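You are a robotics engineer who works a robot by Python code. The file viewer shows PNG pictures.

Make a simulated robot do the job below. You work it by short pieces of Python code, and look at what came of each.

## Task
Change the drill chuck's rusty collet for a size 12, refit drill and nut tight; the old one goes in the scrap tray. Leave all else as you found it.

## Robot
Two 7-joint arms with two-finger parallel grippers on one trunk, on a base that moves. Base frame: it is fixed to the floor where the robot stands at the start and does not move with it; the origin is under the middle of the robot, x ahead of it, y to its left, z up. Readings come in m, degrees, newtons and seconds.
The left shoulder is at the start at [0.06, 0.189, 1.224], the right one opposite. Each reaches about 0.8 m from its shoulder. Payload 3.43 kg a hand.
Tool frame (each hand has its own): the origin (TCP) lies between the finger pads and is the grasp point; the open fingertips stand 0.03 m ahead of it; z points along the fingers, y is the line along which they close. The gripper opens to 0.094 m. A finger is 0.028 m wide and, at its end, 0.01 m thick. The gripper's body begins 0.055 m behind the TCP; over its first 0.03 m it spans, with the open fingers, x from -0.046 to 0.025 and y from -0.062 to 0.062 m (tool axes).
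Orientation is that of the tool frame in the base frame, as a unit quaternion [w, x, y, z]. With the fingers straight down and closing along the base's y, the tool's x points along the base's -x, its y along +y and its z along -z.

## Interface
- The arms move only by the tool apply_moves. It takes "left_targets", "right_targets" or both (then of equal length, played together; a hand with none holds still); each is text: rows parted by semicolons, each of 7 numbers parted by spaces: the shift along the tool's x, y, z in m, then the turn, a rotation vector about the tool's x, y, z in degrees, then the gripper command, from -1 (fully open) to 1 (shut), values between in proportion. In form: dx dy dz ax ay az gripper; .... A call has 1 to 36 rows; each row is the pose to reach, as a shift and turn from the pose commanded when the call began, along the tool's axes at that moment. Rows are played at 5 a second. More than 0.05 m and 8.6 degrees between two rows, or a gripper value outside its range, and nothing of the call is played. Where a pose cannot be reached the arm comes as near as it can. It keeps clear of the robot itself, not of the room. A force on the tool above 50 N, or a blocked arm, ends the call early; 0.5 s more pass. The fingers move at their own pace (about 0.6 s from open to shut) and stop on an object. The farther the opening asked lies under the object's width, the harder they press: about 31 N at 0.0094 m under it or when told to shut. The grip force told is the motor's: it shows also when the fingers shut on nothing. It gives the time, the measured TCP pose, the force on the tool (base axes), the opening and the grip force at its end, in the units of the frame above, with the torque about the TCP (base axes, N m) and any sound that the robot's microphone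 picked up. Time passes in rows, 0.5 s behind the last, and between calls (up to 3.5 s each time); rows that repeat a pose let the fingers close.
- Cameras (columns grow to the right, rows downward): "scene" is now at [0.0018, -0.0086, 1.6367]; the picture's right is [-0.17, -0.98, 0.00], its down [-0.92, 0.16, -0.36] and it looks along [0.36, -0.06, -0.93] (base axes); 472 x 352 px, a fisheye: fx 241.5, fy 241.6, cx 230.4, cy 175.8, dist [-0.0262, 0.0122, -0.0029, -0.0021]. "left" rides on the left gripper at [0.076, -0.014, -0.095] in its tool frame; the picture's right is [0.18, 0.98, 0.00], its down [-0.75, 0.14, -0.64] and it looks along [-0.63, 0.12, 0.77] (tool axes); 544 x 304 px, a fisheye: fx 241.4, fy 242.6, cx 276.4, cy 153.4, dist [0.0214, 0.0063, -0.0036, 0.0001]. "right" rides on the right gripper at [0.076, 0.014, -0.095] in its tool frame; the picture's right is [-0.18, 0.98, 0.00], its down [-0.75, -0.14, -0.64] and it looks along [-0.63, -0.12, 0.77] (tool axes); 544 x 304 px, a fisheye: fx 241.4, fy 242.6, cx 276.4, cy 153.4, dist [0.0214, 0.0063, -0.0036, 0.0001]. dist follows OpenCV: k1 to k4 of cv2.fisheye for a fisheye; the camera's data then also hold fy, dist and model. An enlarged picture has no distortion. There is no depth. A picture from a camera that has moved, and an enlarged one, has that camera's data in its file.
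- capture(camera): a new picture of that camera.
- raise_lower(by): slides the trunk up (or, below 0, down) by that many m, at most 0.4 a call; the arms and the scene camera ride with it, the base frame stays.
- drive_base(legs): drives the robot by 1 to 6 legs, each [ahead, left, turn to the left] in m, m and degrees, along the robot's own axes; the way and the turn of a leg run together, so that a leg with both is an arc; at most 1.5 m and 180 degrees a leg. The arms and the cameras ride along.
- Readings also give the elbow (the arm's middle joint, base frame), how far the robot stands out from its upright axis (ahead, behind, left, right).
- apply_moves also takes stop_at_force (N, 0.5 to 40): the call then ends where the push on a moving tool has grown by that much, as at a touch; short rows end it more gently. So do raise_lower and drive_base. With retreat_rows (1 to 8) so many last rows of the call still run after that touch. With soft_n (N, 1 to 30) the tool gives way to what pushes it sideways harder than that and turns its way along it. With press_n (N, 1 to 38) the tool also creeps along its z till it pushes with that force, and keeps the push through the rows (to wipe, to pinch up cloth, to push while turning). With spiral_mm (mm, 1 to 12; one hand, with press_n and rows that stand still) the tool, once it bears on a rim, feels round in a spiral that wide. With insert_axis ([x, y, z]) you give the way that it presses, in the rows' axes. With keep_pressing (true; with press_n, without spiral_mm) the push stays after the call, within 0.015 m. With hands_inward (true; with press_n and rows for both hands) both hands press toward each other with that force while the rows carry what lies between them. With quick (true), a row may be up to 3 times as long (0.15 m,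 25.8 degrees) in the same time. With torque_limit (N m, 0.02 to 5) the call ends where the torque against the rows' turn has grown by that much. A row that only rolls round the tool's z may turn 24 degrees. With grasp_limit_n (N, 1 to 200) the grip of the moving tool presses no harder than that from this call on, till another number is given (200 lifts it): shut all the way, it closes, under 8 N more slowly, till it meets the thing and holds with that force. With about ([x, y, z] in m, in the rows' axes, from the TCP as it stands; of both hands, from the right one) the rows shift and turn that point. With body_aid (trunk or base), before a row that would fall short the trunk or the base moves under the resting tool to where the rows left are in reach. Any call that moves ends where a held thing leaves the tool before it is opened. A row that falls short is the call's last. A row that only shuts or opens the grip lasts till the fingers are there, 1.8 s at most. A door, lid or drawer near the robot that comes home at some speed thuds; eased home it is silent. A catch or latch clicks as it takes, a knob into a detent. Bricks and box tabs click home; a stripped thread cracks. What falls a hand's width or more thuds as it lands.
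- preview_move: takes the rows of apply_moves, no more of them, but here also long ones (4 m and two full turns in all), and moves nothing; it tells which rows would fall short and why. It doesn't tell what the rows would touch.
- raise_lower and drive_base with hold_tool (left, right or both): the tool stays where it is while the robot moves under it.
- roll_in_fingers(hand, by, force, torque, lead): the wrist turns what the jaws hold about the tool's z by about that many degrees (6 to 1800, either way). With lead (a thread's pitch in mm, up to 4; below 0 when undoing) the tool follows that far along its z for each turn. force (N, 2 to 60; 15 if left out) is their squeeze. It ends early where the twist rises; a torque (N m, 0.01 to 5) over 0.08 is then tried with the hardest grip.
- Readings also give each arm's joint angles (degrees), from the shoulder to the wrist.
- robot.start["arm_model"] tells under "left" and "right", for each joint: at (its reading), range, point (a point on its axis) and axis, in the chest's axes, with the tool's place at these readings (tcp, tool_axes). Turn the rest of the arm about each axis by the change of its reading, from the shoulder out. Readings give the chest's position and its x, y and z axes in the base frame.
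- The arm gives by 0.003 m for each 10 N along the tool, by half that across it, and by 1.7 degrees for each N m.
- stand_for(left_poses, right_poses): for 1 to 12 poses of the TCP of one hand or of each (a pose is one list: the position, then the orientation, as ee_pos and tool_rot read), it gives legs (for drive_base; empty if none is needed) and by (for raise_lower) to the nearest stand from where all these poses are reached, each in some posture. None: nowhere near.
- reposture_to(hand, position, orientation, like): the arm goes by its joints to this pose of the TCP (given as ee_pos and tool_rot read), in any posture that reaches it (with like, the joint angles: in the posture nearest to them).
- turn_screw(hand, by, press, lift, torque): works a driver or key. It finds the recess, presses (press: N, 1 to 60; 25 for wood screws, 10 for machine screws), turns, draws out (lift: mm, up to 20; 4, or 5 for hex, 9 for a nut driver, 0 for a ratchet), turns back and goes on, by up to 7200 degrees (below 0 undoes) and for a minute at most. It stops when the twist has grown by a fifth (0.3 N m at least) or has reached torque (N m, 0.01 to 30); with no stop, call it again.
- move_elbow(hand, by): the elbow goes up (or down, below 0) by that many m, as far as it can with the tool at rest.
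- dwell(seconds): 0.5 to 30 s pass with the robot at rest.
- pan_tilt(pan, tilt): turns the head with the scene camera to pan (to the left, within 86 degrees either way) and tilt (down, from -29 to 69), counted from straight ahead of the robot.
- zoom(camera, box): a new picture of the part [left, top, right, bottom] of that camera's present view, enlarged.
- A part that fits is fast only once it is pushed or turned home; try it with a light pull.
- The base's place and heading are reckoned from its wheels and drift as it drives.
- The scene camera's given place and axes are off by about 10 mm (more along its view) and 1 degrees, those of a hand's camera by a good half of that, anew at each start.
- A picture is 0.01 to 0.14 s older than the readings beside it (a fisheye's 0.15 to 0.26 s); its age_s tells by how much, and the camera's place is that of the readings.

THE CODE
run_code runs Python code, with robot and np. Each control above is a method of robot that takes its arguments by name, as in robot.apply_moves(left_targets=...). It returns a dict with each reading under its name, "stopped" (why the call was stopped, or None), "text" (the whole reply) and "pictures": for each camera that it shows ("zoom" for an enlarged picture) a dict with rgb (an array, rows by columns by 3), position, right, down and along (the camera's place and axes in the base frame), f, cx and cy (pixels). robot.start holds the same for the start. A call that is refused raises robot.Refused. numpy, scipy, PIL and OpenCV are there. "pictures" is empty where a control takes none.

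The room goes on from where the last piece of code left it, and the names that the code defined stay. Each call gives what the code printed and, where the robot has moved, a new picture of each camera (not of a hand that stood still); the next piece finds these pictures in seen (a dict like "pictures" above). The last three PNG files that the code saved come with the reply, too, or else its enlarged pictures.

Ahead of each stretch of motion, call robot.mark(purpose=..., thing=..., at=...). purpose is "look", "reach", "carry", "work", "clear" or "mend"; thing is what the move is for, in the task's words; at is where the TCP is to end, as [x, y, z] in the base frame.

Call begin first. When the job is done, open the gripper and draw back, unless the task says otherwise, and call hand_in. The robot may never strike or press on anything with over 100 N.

Request:
begin()

```text
The code runs in /workdir/runs/start0.
t: 0.0
left_ee_pos: [0.3413, 0.4602, 1.1662]
left_tool_rot: [0.001, 0.0, 1.0, 0.0]
left_wrist_force: [-0.2, 0.3, -0.1]
left_moment: [0.0, 0.01, -0.01]
left_grip_width: 0.094
left_grip_force: 0.0
left_joint angles: [43.9, 20.5, 2.9, 102.7, 0.0, 53.9, -43.9]
left_elbow: [0.1686, 0.2917, 1.504]
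right_ee_pos: [0.2866, 0.0181, 1.1478]
right_tool_rot: [0.0, 0.001, 1.0, -0.001]
right_wrist_force: [-0.5, 0.4, 0.6]
right_moment: [-0.02, -0.02, 0.0]
right_grip_width: 0.0941
right_grip_force: 0.0
right_joint angles: [-42.5, 3.4, 14.4, 117.7, 0.0, 44.5, 42.5]
right_elbow: [0.1258, -0.1288, 1.5203]
trunk travel left (down, up): [-0.796, 0.194]
robot x, y, heading: [-0.005, -0.0007, -0.1]
stands out: [0.395, 0.23, 0.523, 0.28]
chest position: [0.0003, 0.002, 1.2243]
chest axes: [[1.0, 0.0, -0.0008], [0.0, 1.0, -0.0012], [0.0008, 0.0012, 1.0]]
head pan, tilt: [-9.9, 68.8]
at 0 s; pictures: scene, right, left
```

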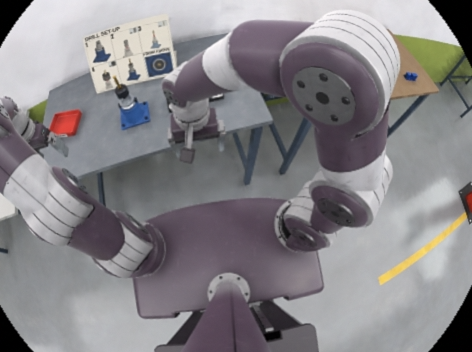

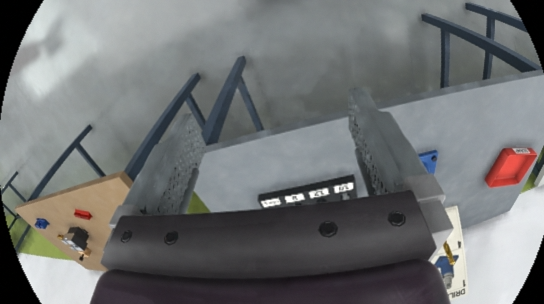

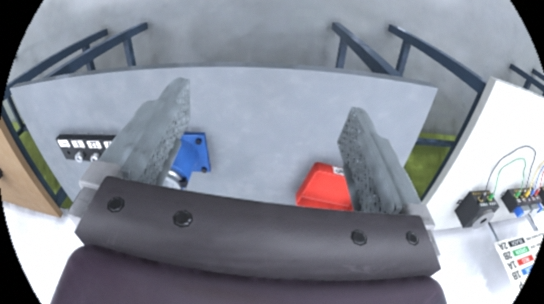

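```python
print(robot.start.keys())
print(robot.start['arm_model'])
import os; print(os.getcwd(), os.listdir('.'))
r=robot.zoom(camera='scene', box=[80,10,185,95])
r=robot.zoom(camera='scene', box=[95,70,175,135])
r=robot.zoom(camera='right', box=[250,160,370,220])
print(r['text'])
```

```text
dict_keys(['stopped', 'text', 't', 'left_ee_pos', 'left_tool_rot', 'left_wrist_force', 'left_moment', 'left_grip_width', 'left_grip_force', 'left_joint angles', 'left_elbow', 'right_ee_pos', 'right_tool_rot', 'right_wrist_force', 'right_moment', 'right_grip_width', 'right_grip_force', 'right_joint angles', 'right_elbow', 'trunk travel left (down, up)', 'robot x, y, heading', 'stands out', 'chest position', 'chest axes', 'head pan, tilt', 'pictures', 'arm_model'])
{'left': {'at': [43.95, 20.45, 2.92, 102.7, -0.01, 53.92, -43.94], 'range': [[-129.0, 129.0], [-18.0, 155.0], [-26.0, 95.0], [2.0, 147.0], [-164.0, 164.0], [-115.0, 55.0], [-172.0, 172.0]], 'point': [[0.0591, 0.1875, -0.0993], [0.059, 0.1873, 0.0007], [0.0988, 0.2257, 0.1495], [0.167, 0.2913, 0.2816], [0.2321, 0.3541, 0.2588], [0.3392, 0.4574, 0.1507], [0.3392, 0.4575, 0.0807]], 'axis': [[-0.0008, -0.0012, 1.0], [-0.694, 0.72, 0.0003], [-0.694, 0.72, 0.0003], [-0.694, 0.72, 0.0003], [-0.5824, -0.5617, 0.5876], [-0.6939, 0.7201, 0.0005], [-0.0008, -0.0015, 1.0]], 'slides': [False, False, False, False, False, False, False], 'tcp': [0.3394, 0.4577, -0.0543], 'tool_axes': [[-1.0, 0.0, -0.0008], [0.0, 1.0, 0.0015], [0.0008, 0.0015, -1.0]]}, 'right': {'at': [-42.48, 3.37, 14.36, 117.71, 0.0, 44.55, 42.48], 'range': [[-129.0, 129.0], [-18.0, 155.0], [-26.0, 95.0], [2.0, 147.0], [-164.0, 164.0], [-115.0, 55.0], [-172.0, 172.0]], 'point': [[0.0591, -0.1902, -0.0998], [0.059, -0.1903, 0.0002], [0.0658, -0.1842, 0.1587], [0.1257, -0.1294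, 0.2995], [0.1887, -0.0717, 0.2623], [0.284, 0.0157, 0.1314], [0.2841, 0.0157, 0.0614]], 'axis': [[0.0008, 0.0012, -1.0], [-0.6754, 0.7375, 0.0003], [-0.6754, 0.7375, 0.0003], [-0.6754, 0.7375, 0.0003], [0.518, 0.4747, -0.7116], [-0.6754, 0.7375, 0.0003], [0.001, 0.0013, -1.0]], 'slides': [False, False, False, False, False, False, False], 'tcp': [0.2842, 0.0159, -0.0736], 'tool_axes': [[-1.0, 0.0, -0.001], [0.0, 1.0, 0.0013], [0.001, 0.0013, -1.0]]}}
/workdir/runs/start0 ['now.json', '.link', '.new', '.mark', '.shown', 'printed.txt', 'pics']
4.25 times; it has an f, cx and cy of its own
at 0 s; pictures: 002_zoom.png, 003_zoom.png, 004_zoom.png
```

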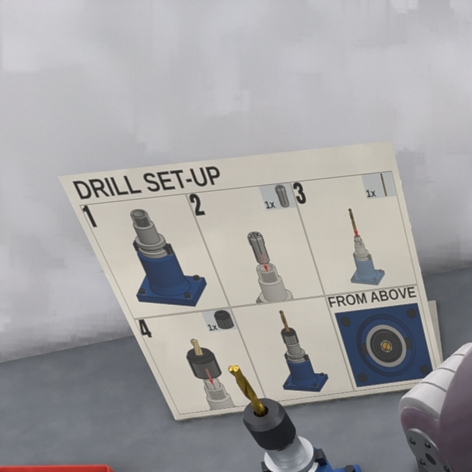

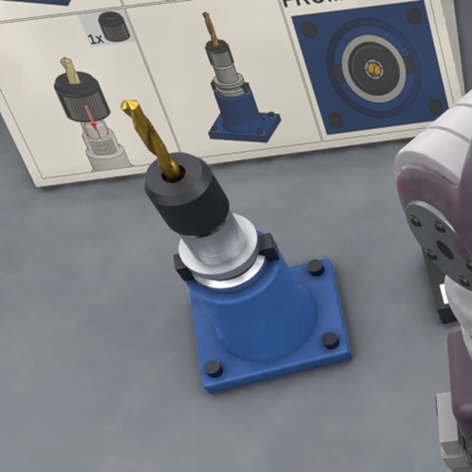

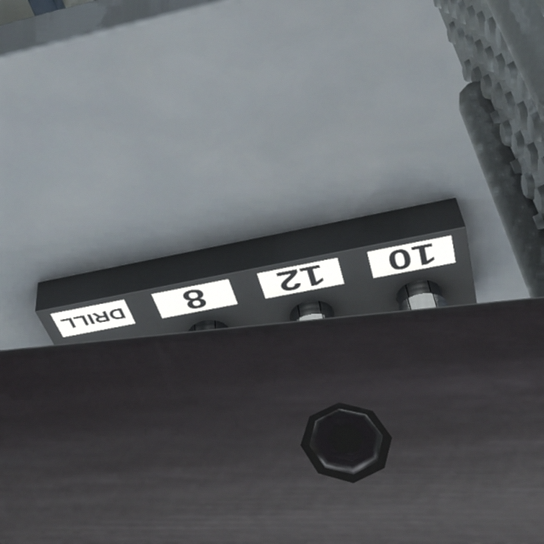

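```python
Z={}
def zoom(cam,box,name=None):
    r=robot.zoom(camera=cam, box=box); p=r['pictures']['zoom']
    if name: Z[name]=p
    return p
p=zoom('scene',[85,25,135,70],'card1')
p=zoom('scene',[90,50,150,100],'card2')
p=zoom('left',[45,110,125,180],'rackL')
print({k:(v if k!='rgb' else v.shape) for k,v in p.items()})
print({k:(v if k!='rgb' else v.shape) for k,v in robot.start['pictures']['left'].items()})
```

```text
{'position': array([0.2661, 0.4465, 1.2607]), 'right': array([-1.839e-01,  9.829e-01, -2.000e-04]), 'down': array([0.7549, 0.1413, 0.6405]), 'along': array([ 0.6296,  0.1176, -0.768 ]), 'f': 811.7, 'cx': 1125.8, 'cy': 313.0, 'age_s': 0.243, 'rgb': (544, 544, 3)}
{'position': array([0.2661, 0.4465, 1.2607]), 'right': array([-1.839e-01,  9.829e-01, -2.000e-04]), 'down': array([0.7549, 0.1413, 0.6405]), 'along': array([ 0.6296,  0.1176, -0.768 ]), 'f': 241.4, 'cx': 276.4, 'cy': 153.4, 'fy': 242.6, 'dist': array([ 0.0214,  0.0063, -0.0036,  0.0001]), 'model': 'fisheye', 'age_s': 0.243, 'rgb': (304, 544, 3)}
at 0 s; pictures: 005_zoom.png, 006_zoom.png, 007_zoom.png
```

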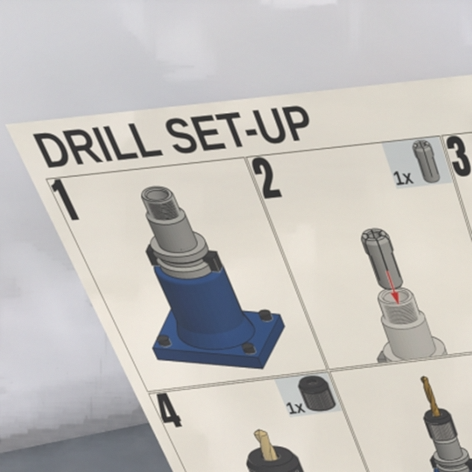

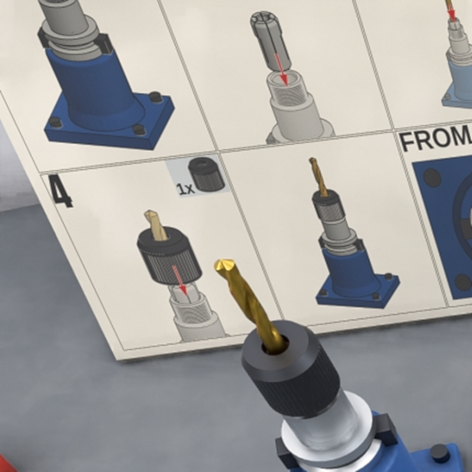

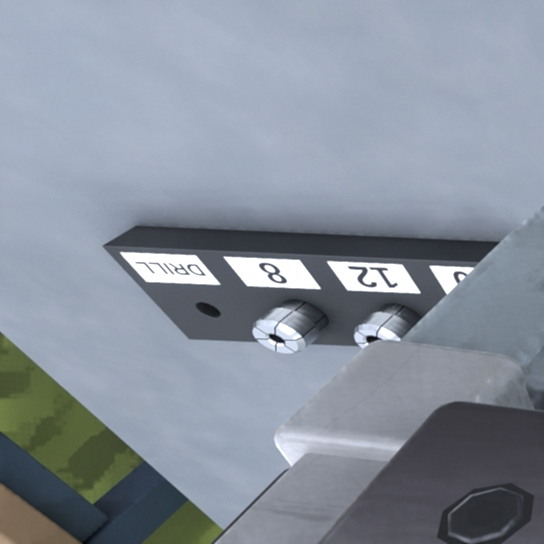

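```python
import cv2
from scipy.spatial.transform import Rotation as Rot
from PIL import Image, ImageDraw
def ray(p,u,v):
    if p.get('model')=='fisheye':
        K=np.array([[p['f'],0,p['cx']],[0,p['fy'],p['cy']],[0,0,1.]])
        x,y=cv2.fisheye.undistortPoints(np.array([[[u,v]]],float),K,np.array(p['dist'],float))[0,0]
    else:
        x=(u-p['cx'])/p['f']; y=(v-p['cy'])/p.get('fy',p['f'])
    d=x*np.array(p['right'])+y*np.array(p['down'])+np.array(p['along'])
    return np.array(p['position'],float), d/np.linalg.norm(d)
def proj(p,X):
    d=np.array(X,float)-np.array(p['position'])
    c=np.array([d@p['right'],d@p['down'],d@p['along']])
    if p.get('model')=='fisheye':
        r=np.hypot(c[0],c[1]); th=np.arctan2(r,c[2]); k=p['dist']
        td=th*(1+k[0]*th**2+k[1]*th**4+k[2]*th**6+k[3]*th**8)
        return np.array([p['cx']+p['f']*td*c[0]/r,p['cy']+p['fy']*td*c[1]/r])
    return np.array([p['cx']+p['f']*c[0]/c[2],p['cy']+p['f']*c[1]/c[2]])
def tri(rs):
    A=np.zeros((3,3));b=np.zeros(3)
    for o,d in rs:
        M=np.eye(3)-np.outer(d,d);A+=M;b+=M@o
    X=np.linalg.solve(A,b)
    return X,[round(float(np.linalg.norm(np.cross(X-o,d))),4) for o,d in rs]
def onz(p,u,v,z):
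    o,d=ray(p,u,v); return o+d*(z-o[2])/d[2]
np.set_printoptions(precision=4,suppress=True)
S0=robot.start['pictures']
p=zoom('left',[150,115,230,195],'chuckL')
p=zoom('left',[285,145,365,225],'trayL')
p=zoom('right',[470,130,544,204],'trayR')
```

```text
at 0 s; pictures: 008_zoom.png, 009_zoom.png, 010_zoom.png
```

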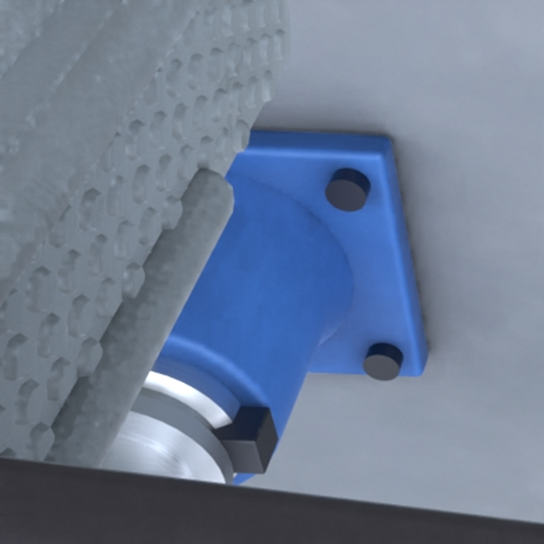

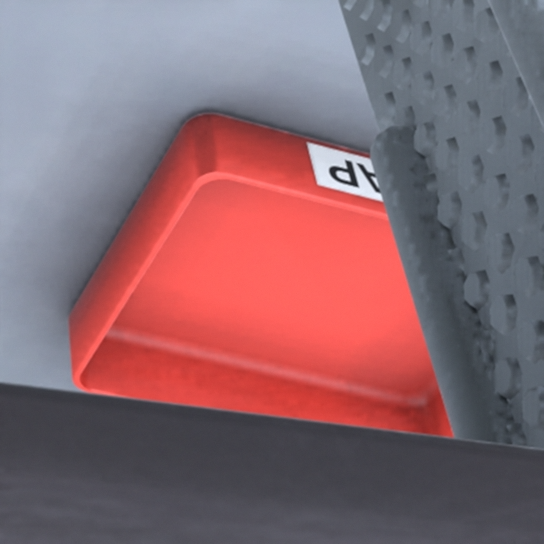

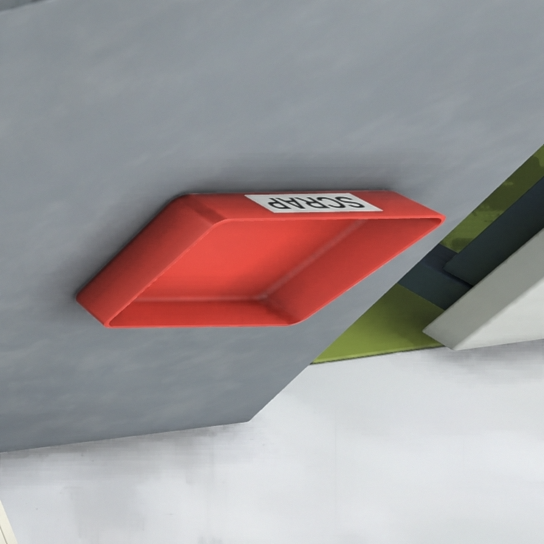

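```python
p=zoom('scene',[35,95,105,155],'trayS')
p=zoom('right',[400,135,460,195],'chuckR')
p=zoom('scene',[95,70,175,135],'chuckS')
```

```text
at 0 s; pictures: 011_zoom.png, 012_zoom.png, 013_zoom.png
```

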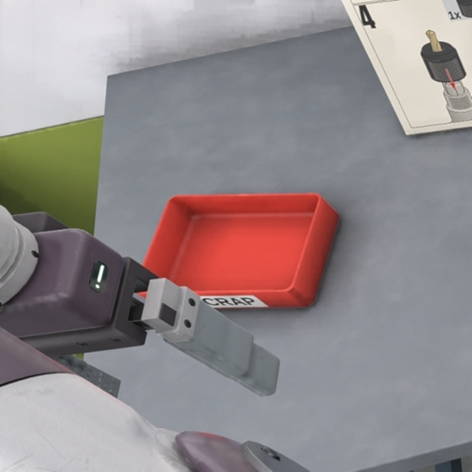

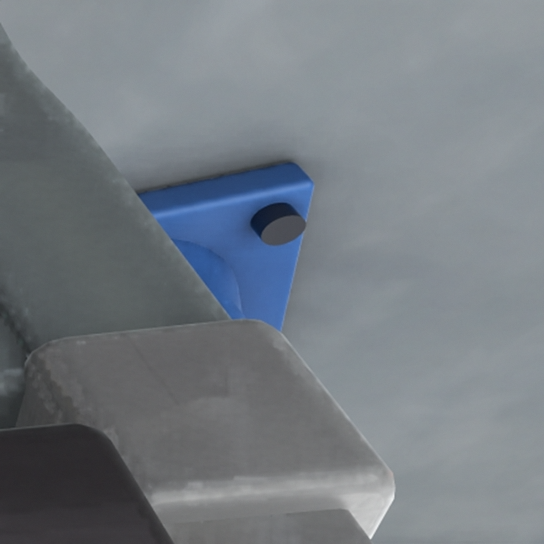

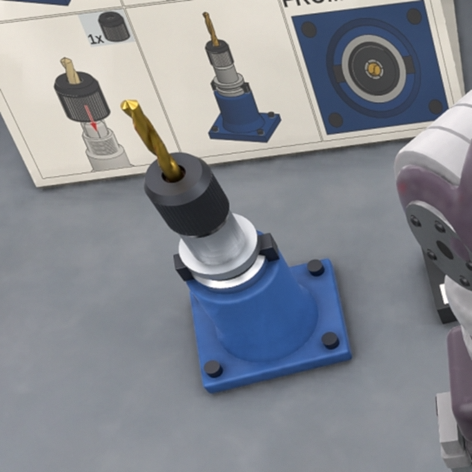

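```python
b1,e=tri([ray(Z['chuckS'],213,368),ray(Z['chuckL'],346,194),ray(Z['chuckR'],283,230)]);print('bolt NL',b1,e)
print(tri([ray(Z['chuckL'],346,194),ray(Z['chuckR'],283,230)]))
zb=b1[2]
for n,uv in dict(NL=(213,368),NR=(331,339.5),FR=(316,266)).items(): print(n,onz(Z['chuckS'],*uv,zb))
for n,uv in dict(NL=(346,194),FL=(382,366)).items(): print(n,onz(Z['chuckL'],*uv,zb))
# tray corners (top rim): near-right
print('tray NR',tri([ray(Z['trayS'],296,291),ray(Z['trayL'],203,176),ray(Z['trayR'],219,221)]))
print('tray FR',tri([ray(Z['trayS'],321,195),ray(Z['trayL'],77,386),ray(Z['trayR'],106,324)]))
print('tray FL',tri([ray(Z['trayS'],171,197),ray(Z['trayR'],296,322)]))
p=zoom('right',[250,160,370,220],'rackR')
print('12',tri([ray(Z['rackR'],300,277),ray(Z['rackL'],373,276)]))
print('8',tri([ray(Z['rackR'],194,298),ray(Z['rackL'],272,272)]))
print('DRILL',tri([ray(Z['rackR'],93,318),ray(Z['rackL'],170,268)]))
```

```text
bolt NL [0.5923 0.3367 0.8709] [0.0052, 0.0056, 0.0087]
(array([0.5926, 0.3385, 0.8733]), [0.0068, 0.0068])
NL [0.5878 0.3317 0.8709]
NR [0.6    0.2299 0.8709]
FR [0.6821 0.2401 0.8709]
NL [0.5859 0.3402 0.8709]
FL [0.6677 0.3515 0.8709]
tray NR (array([0.6126, 0.5945, 0.8888]), [0.0087, 0.0077, 0.0095])
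tray FR (array([0.7364, 0.5813, 0.8865]), [0.0077, 0.0076, 0.0093])
tray FL (array([0.7325, 0.7051, 0.9145]), [0.0028, 0.0028])
12 (array([0.6454, 0.0527, 0.8732]), [0.0051, 0.0051])
8 (array([ 0.6533, -0.0061,  0.8728]), [0.0048, 0.0048])
DRILL (array([ 0.6607, -0.0646,  0.8728]), [0.0045, 0.0045])
at 0 s; pictures: 014_zoom.png
```

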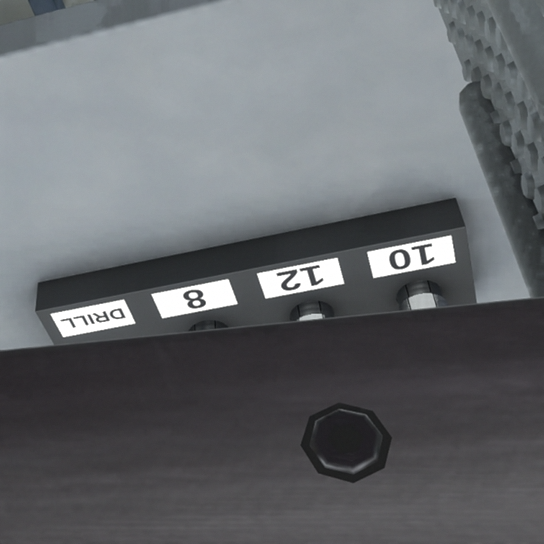

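```python
c=(onz(Z['chuckS'],213,368,zb)+onz(Z['chuckS'],316,266,zb))/2; print(c)
def onaxis(p,u,v,xy):
    o,d=ray(p,u,v); t=((np.array(xy[:2])-o[:2])@d[:2])/(d[:2]@d[:2]); return o+t*d
for n,uv in dict(tip=(130,104),nuttop=(175,177),flange=(219,246)).items():
    X=onaxis(Z['chuckS'],*uv,c); print(n,X, 'm/px',np.dot(X-Z['chuckS']['position'],Z['chuckS']['along'])/Z['chuckS']['f'])
X=onaxis(Z['chuckS'],175,177,c)
print(onz(Z['chuckS'],145,180,X[2]),onz(Z['chuckS'],210,173,X[2]))
sc=S0['scene']
for uv in [(80,175),(170,146),(272,121),(49,90),(255,85)]: print(uv,onz(sc,*uv,0.85))
for uv in [(12,87),(190,66),(330,70),(436,87)]: print(uv,onz(S0['left'],*uv,0.85))
print('card', onz(Z['chuckS'],36,186,0.85), onz(Z['chuckS'],400,155,0.85))
for uv in [(103,205),(247,183),(283,172)]: print('leg',uv,onz(sc,*uv,0.0))
im=Image.fromarray(sc['rgb']).resize((472*2,352*2),Image.LANCZOS); im.save('a.png')
p=zoom('scene',[105,72,145,112],'nutS'); Image.fromarray(p['rgb']).resize((944,944),Image.LANCZOS).save('b.png')
```

```text
[0.635  0.2859 0.8709]
tip [0.6354 0.2849 1.1014] m/px 0.0006793022085138123
nuttop [0.6349 0.2861 1.0358] m/px 0.000737857511012074
flange [0.6346 0.2866 0.9618] m/px 0.0008040798418386308
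[0.6358 0.3078 1.0358] [0.6343 0.2607 1.0358]
(80, 175) [0.4112 0.5412 0.85  ]
(170, 146) [0.4606 0.1418 0.85  ]
(272, 121) [ 0.5032 -0.2646  0.85  ]
(49, 90) [1.007  0.8798 0.85  ]
(255, 85) [ 0.7033 -0.2416  0.85  ]
(12, 87) [ 0.5042 -0.248   0.85  ]
(190, 66) [0.4294 0.3173 0.85  ]
(330, 70) [0.3944 0.5683 0.85  ]
(436, 87) [0.3659 0.8026 0.85  ]
card [0.8422 0.5087 0.85  ] [0.8209 0.1615 0.85  ]
leg (103, 205) [0.558  0.8914 0.    ]
leg (247, 183) [ 0.5518 -0.2284  0.    ]
leg (283, 172) [ 0.5897 -0.5113  0.    ]
at 0 s; pictures: a.png, b.png
```

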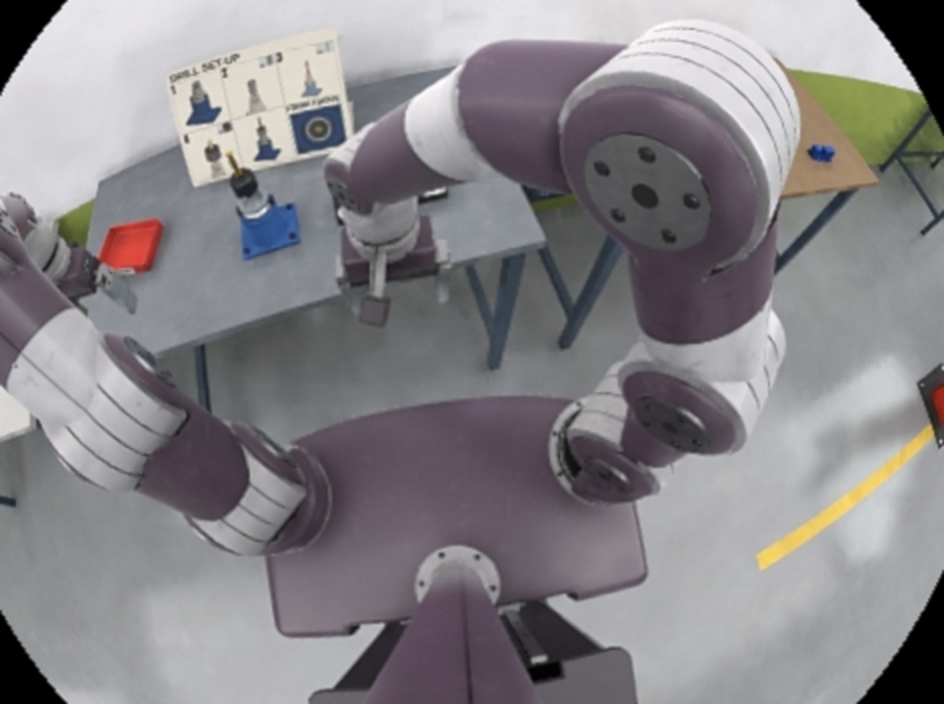

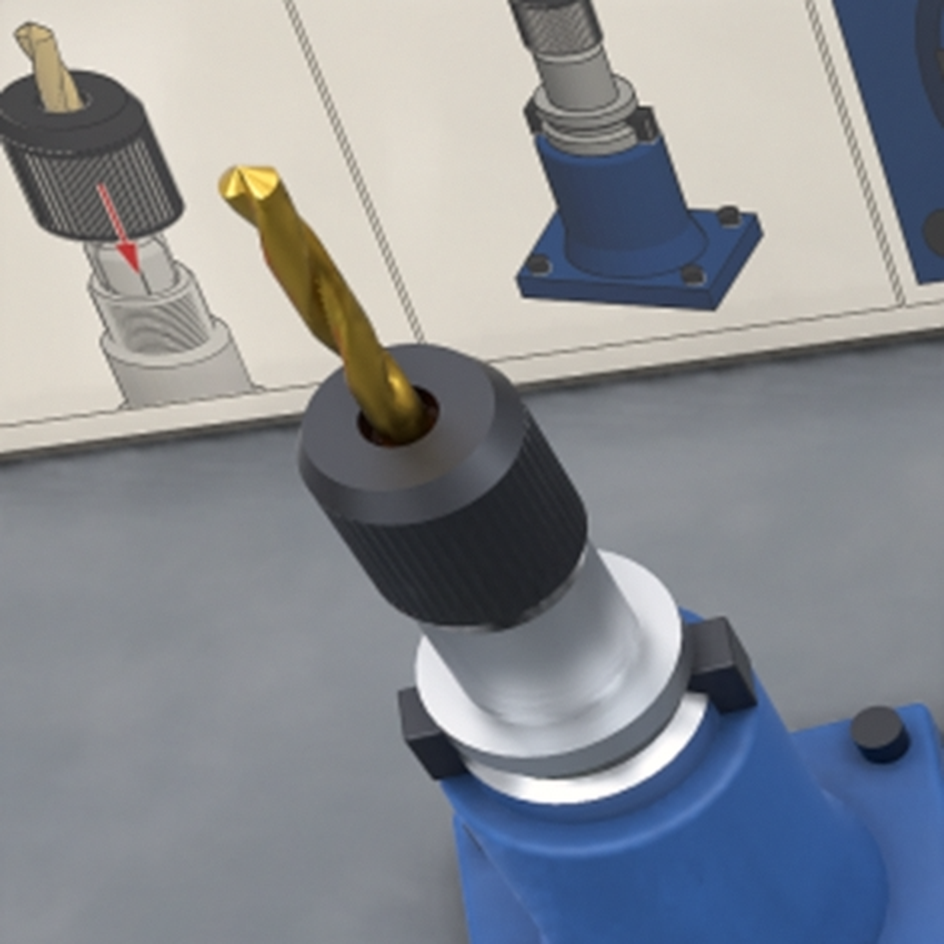

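```python
R0=np.array([[-1,0,0],[0,1,0],[0,0,-1.]])
def Rdown(yaw): return Rot.from_euler('z',yaw,degrees=True).as_matrix()@R0
def q_of(R):
    x,y,z,w=Rot.from_matrix(R).as_quat(); return [float(w),float(x),float(y),float(z)]
def R_of(q): return Rot.from_quat([q[1],q[2],q[3],q[0]]).as_matrix()
print('hole',onz(Z['rackL'],208,309,0.873))
print('tray NL',onz(Z['trayR'],443,218,0.888),'FL',onz(Z['trayS'],171,197,0.888), onz(Z['trayS'],296,291,0.888),onz(Z['trayS'],321,195,0.888))
P=lambda x,y,z,yaw:[x,y,z]+q_of(Rdown(yaw))
L=[P(0.635,0.29,1.04,0),P(0.635,0.29,1.19,0),P(0.678,0.057,0.90,-30),P(0.678,0.057,1.0,-30),P(0.67,0.64,0.90,30),P(0.67,0.64,1.0,30)]
Rr=[P(0.635,0.29,1.07,40),P(0.635,0.29,1.18,40)]
r=robot.stand_for(left_poses=L,right_poses=Rr); print(r['text'])
for uv in [(230,199),(150,222),(322,287)]: print(onz(sc,*uv,1.12))
p=zoom('scene',[60,130,300,350])
p=zoom('left',[120,0,424,150])
```

```text
hole [ 0.6854 -0.0536  0.873 ]
tray NL [0.656  0.7771 0.888 ] FL [0.7558 0.7316 0.888 ] [0.6079 0.5841 0.888 ] [0.7306 0.5704 0.888 ]
legs: [[0.3, 0.375, 0.0], [0.0, 0.0, -60.0]]
by: 0.1
[ 0.145  -0.0335  1.12  ]
[0.1206 0.1533 1.12  ]
[-0.0926 -0.1965  1.12  ]
at 0 s; pictures: scene, 017_zoom.png, 018_zoom.png
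```

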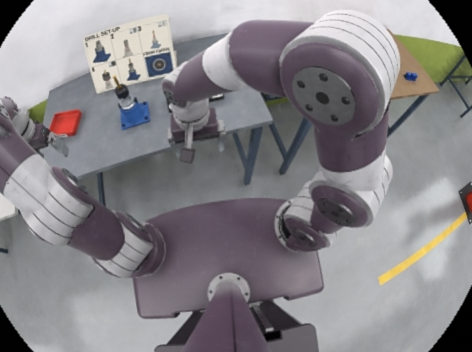

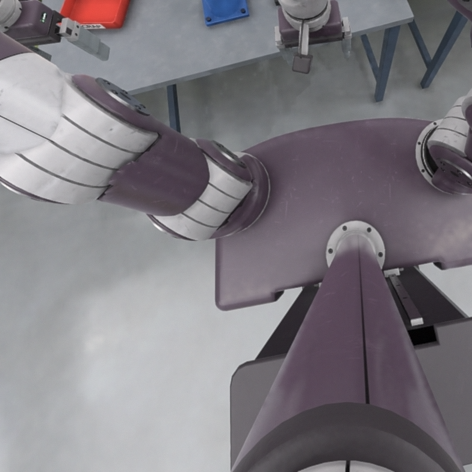

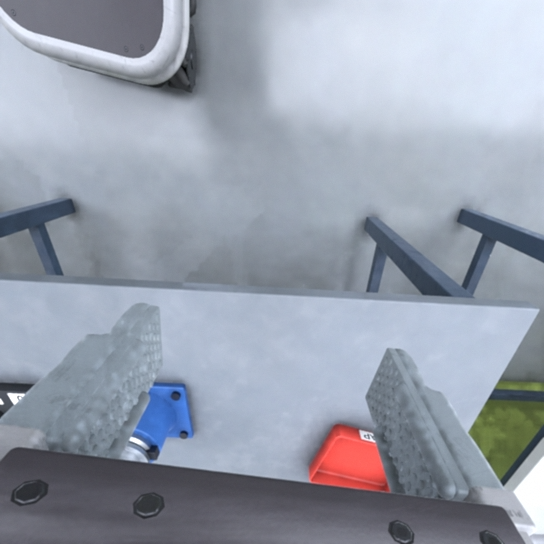

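```python
print('base corner',onz(p,150,86,0.2),onz(p,190,20,0.2),onz(p,192,92,0.0))
AM=robot.start['arm_model']
from scipy.optimize import least_squares
def fk(hand,q):
    m=AM[hand]; R=np.eye(3); t=np.zeros(3); pts=[]
    for i in range(7):
        a=np.array(m['axis'][i]); a/=np.linalg.norm(a); pt=np.array(m['point'][i])
        pts.append(R@pt+t)
        Ri=Rot.from_rotvec(a*np.radians(q[i]-m['at'][i])).as_matrix()
        t=t+R@(pt-Ri@pt); R=R@Ri
    return R@np.array(m['tcp'])+t, R@np.array(m['tool_axes']).T, pts
# max horizontal reach, tool down, vs. height of TCP under shoulder
m=AM['left']; P_=np.array(m['point']); 
from scipy.optimize import minimize
for dz in [-0.5,-0.46,-0.42,-0.38,-0.34,-0.3,-0.25,-0.2,-0.16,-0.12]:
    def f(x): return fk('left',[0,x[0],x[1],x[2],0,x[3],0])[0]
    res=minimize(lambda x:-f(x)[0]*100,[60,10,60,50],bounds=[(-15,150),(-23,92),(5,144),(-110,52)],constraints=[{'type':'eq','fun':lambda x:(f(x)[2]-dz)*100},{'type':'eq','fun':lambda x:sum(x)-180}])
    print(dz,round(f(res.x)[0]-0.059,3),res.x.round(0))
r=robot.stand_for(left_poses=[L[0],L[1],L[4],L[5]],right_poses=Rr+[P(0.678,0.057,0.90,0),P(0.69,-0.06,0.93,0)]); print(r['text'])
```

```text
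base corner [0.2203 0.1234 0.2   ] [0.1022 0.2148 0.2   ] [0.2022 0.1769 0.    ]
-0.5 0.515 [119. -12.  21.  52.]
-0.46 0.534 [111. -12.  29.  52.]
-0.42 0.547 [104. -12.  36.  52.]
-0.38 0.554 [ 97. -12.  44.  52.]
-0.34 0.556 [ 89. -12.  51.  52.]
-0.3 0.553 [ 82. -12.  58.  52.]
-0.25 0.542 [ 73. -12.  67.  52.]
-0.2 0.522 [ 64. -12.  77.  52.]
-0.16 0.499 [ 55. -12.  85.  52.]
-0.12 0.466 [ 46. -12.  94.  52.]
legs: [[0.375, 0.15, 0.0]]
by: 0.0
at 0 s; pictures: scene
```

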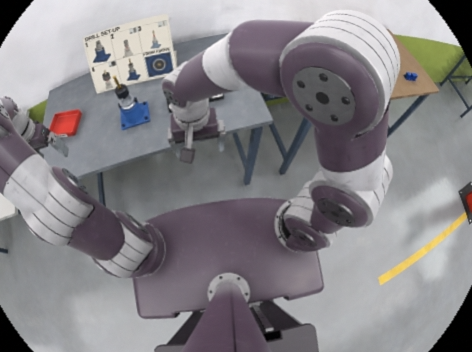

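```python
robot.mark(purpose='reach',thing='drill chuck',at=[0.507,0.648,1.306])
r=robot.raise_lower(by=0.14); print(r['stopped'])
r=robot.drive_base(legs=[[0.238,0.136,7.0]]); print(r['text'])
last=r
```

```text
None
t: 4.4
left_ee_pos: [0.511, 0.6461, 1.3092]
left_tool_rot: [0.0, -0.058, 0.998, 0.0]
left_wrist_force: [-0.4, 0.5, 1.0]
left_moment: [-0.01, 0.01, -0.01]
left_grip_width: 0.094
left_grip_force: 0.1
left_joint angles: [44.0, 20.3, 2.7, 102.9, 0.0, 54.1, -44.0]
left_elbow: [0.3617, 0.4599, 1.6434]
right_ee_pos: [0.5076, 0.2007, 1.2903]
right_tool_rot: [0.001, -0.058, 0.998, 0.0]
right_wrist_force: [0.2, 0.8, 0.2]
right_moment: [0.02, -0.01, -0.02]
right_grip_width: 0.0941
right_grip_force: 0.0
right_joint angles: [-42.5, 3.3, 14.2, 117.9, 0.0, 44.8, 42.5]
right_elbow: [0.3695, 0.0375, 1.6621]
trunk travel left (down, up): [-0.935, 0.055]
robot x, y, heading: [0.2287, 0.151, 6.6]
stands out: [0.39, 0.258, 0.52, 0.282]
chest position: [0.2272, 0.1513, 1.3628]
chest axes: [[0.9932, 0.1166, 0.0017], [-0.1166, 0.9932, 0.0003], [-0.0017, -0.0005, 1.0]]
head pan, tilt: [-9.9, 68.8]
at 4 s; pictures: scene, right, left
```

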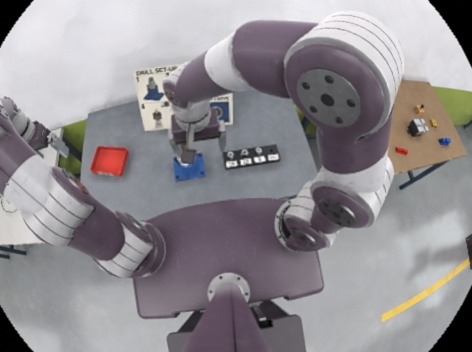

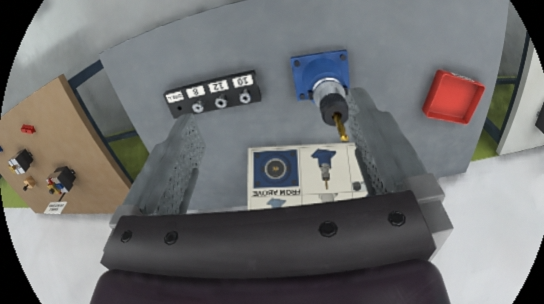

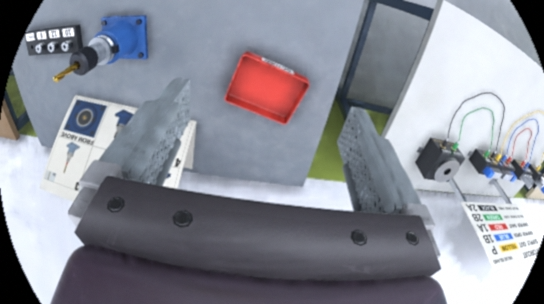

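```python
def zoom(cam,box,name=None):
    r=robot.zoom(camera=cam, box=[float(b) for b in box]); p=dict(r['pictures']['zoom']); p['cam']=cam
    p['pose']={h:(np.array(last[h+'_ee_pos']),R_of(last[h+'_tool_rot'])) for h in('left','right')}
    if name: Z[name]=p
    return p
def show(p,fn,s=2):
    im=Image.fromarray(p['rgb']); im.resize((im.width*s,im.height*s),Image.LANCZOS).save(fn)
print(last['left_ee_pos'],last['left_tool_rot'])
show(zoom('left',[45,0,155,110],'L1c'),'a.png')
show(zoom('right',[275,43,379,147],'R1c'),'b.png')
show(zoom('right',[160,42,266,148],'R1r'),'c.png')
```

```text
[0.511, 0.6461, 1.3092] [0.0, -0.058, 0.998, 0.0]
at 4 s; pictures: a.png, b.png, c.png
```

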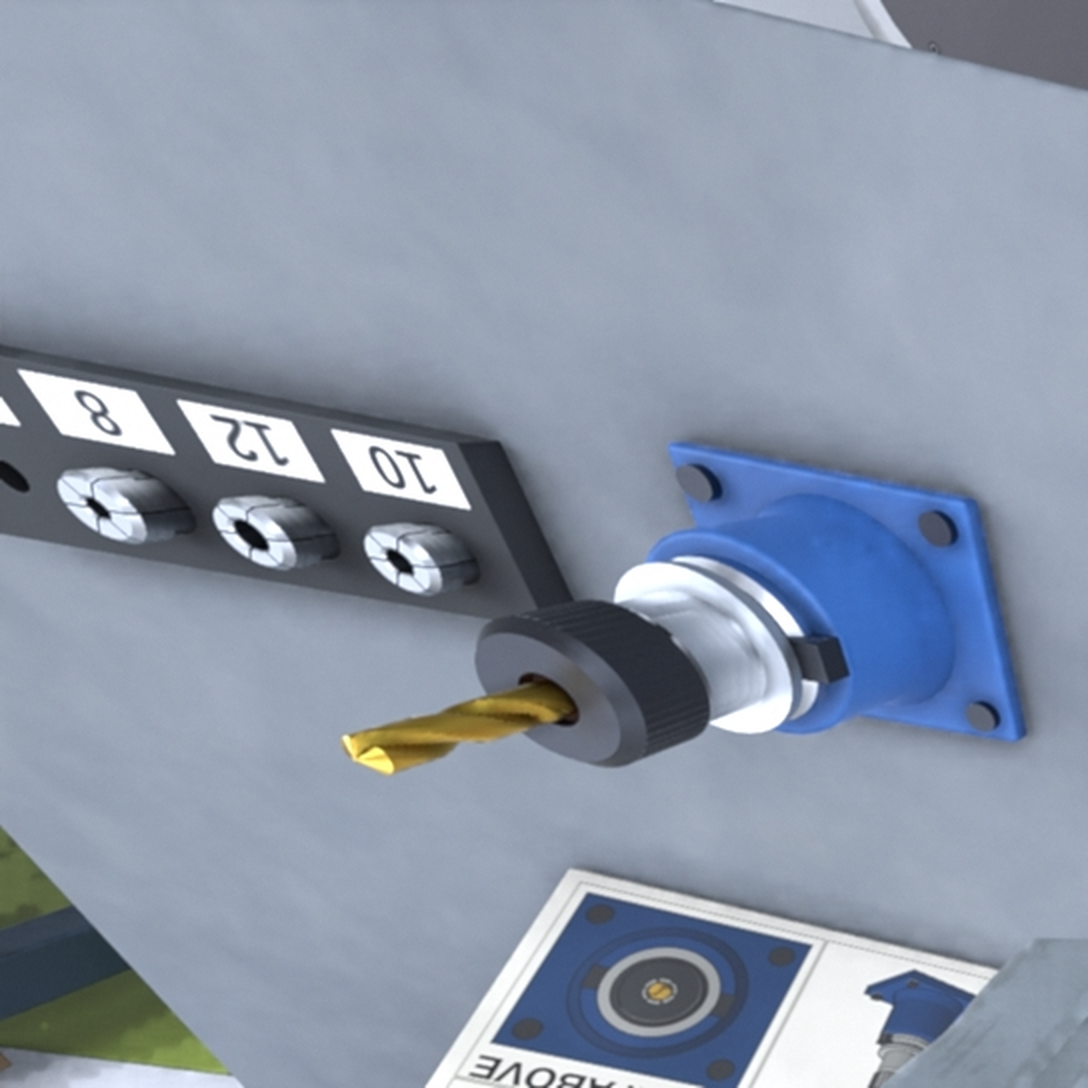

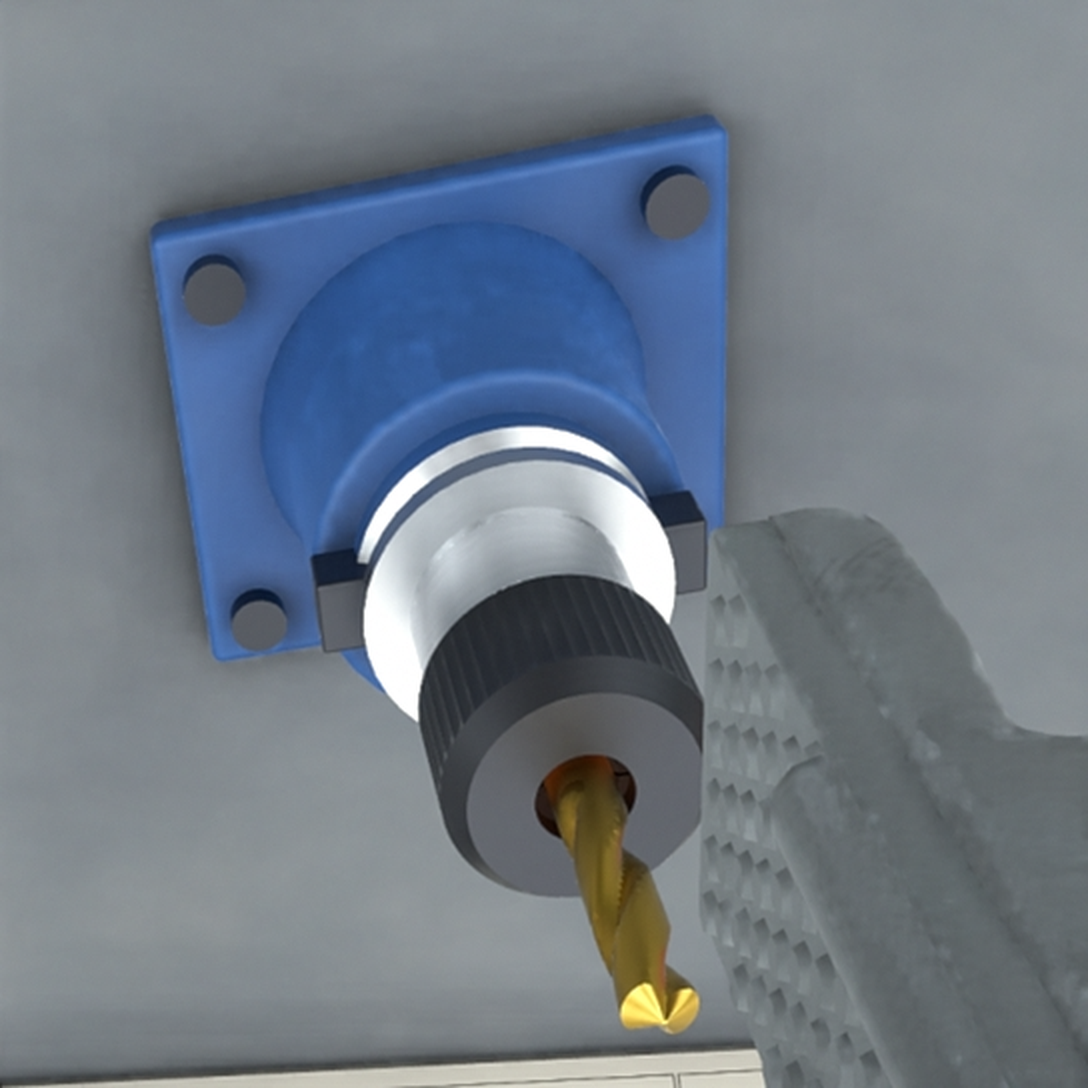

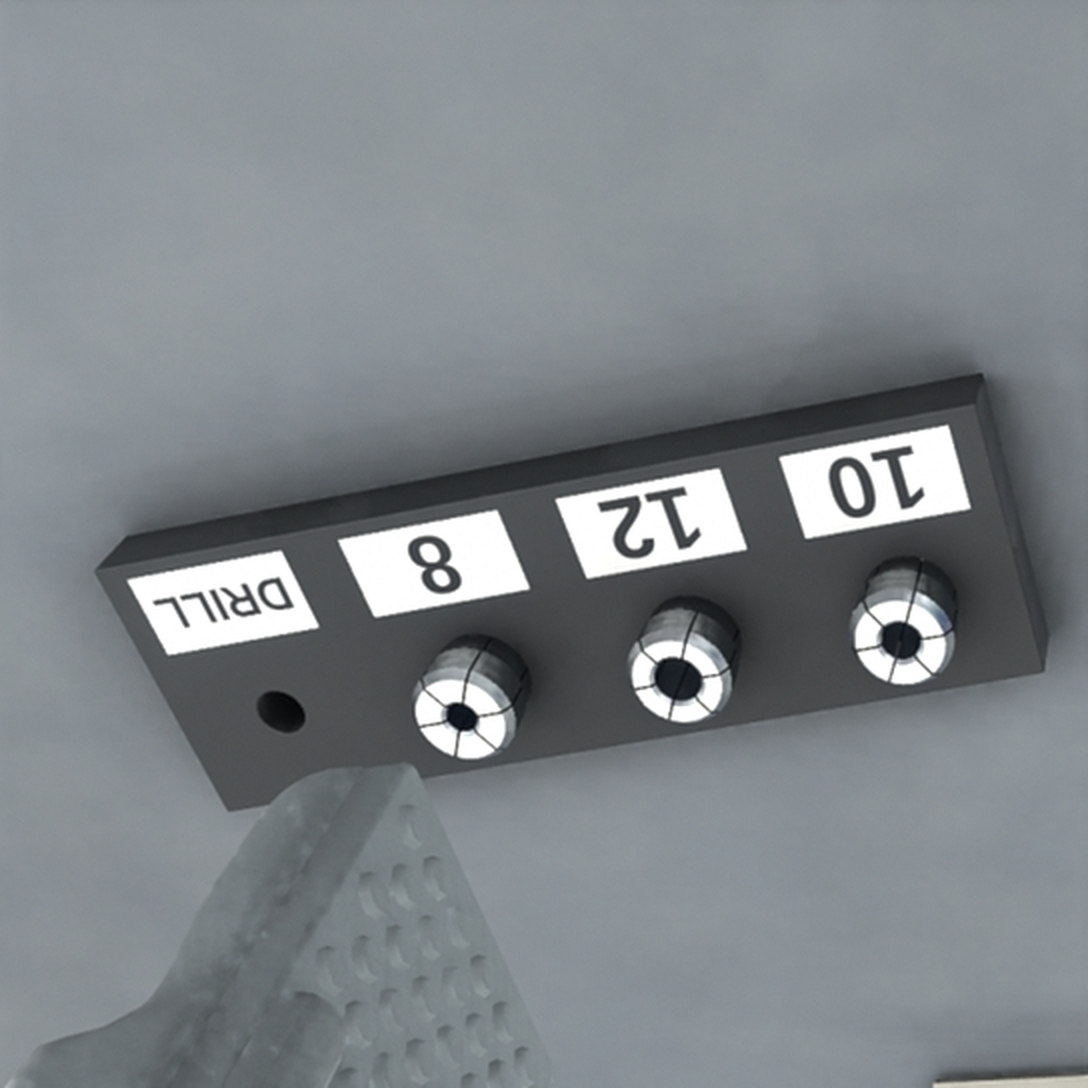

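```python
show(zoom('left',[22,8,86,72],'L1r'),'a.png')
show(zoom('scene',[218,124,284,190],'S1r'),'b.png')
show(zoom('scene',[160,115,230,185],'S1c'),'c.png')
```

```text
at 4 s; pictures: a.png, b.png, c.png
```

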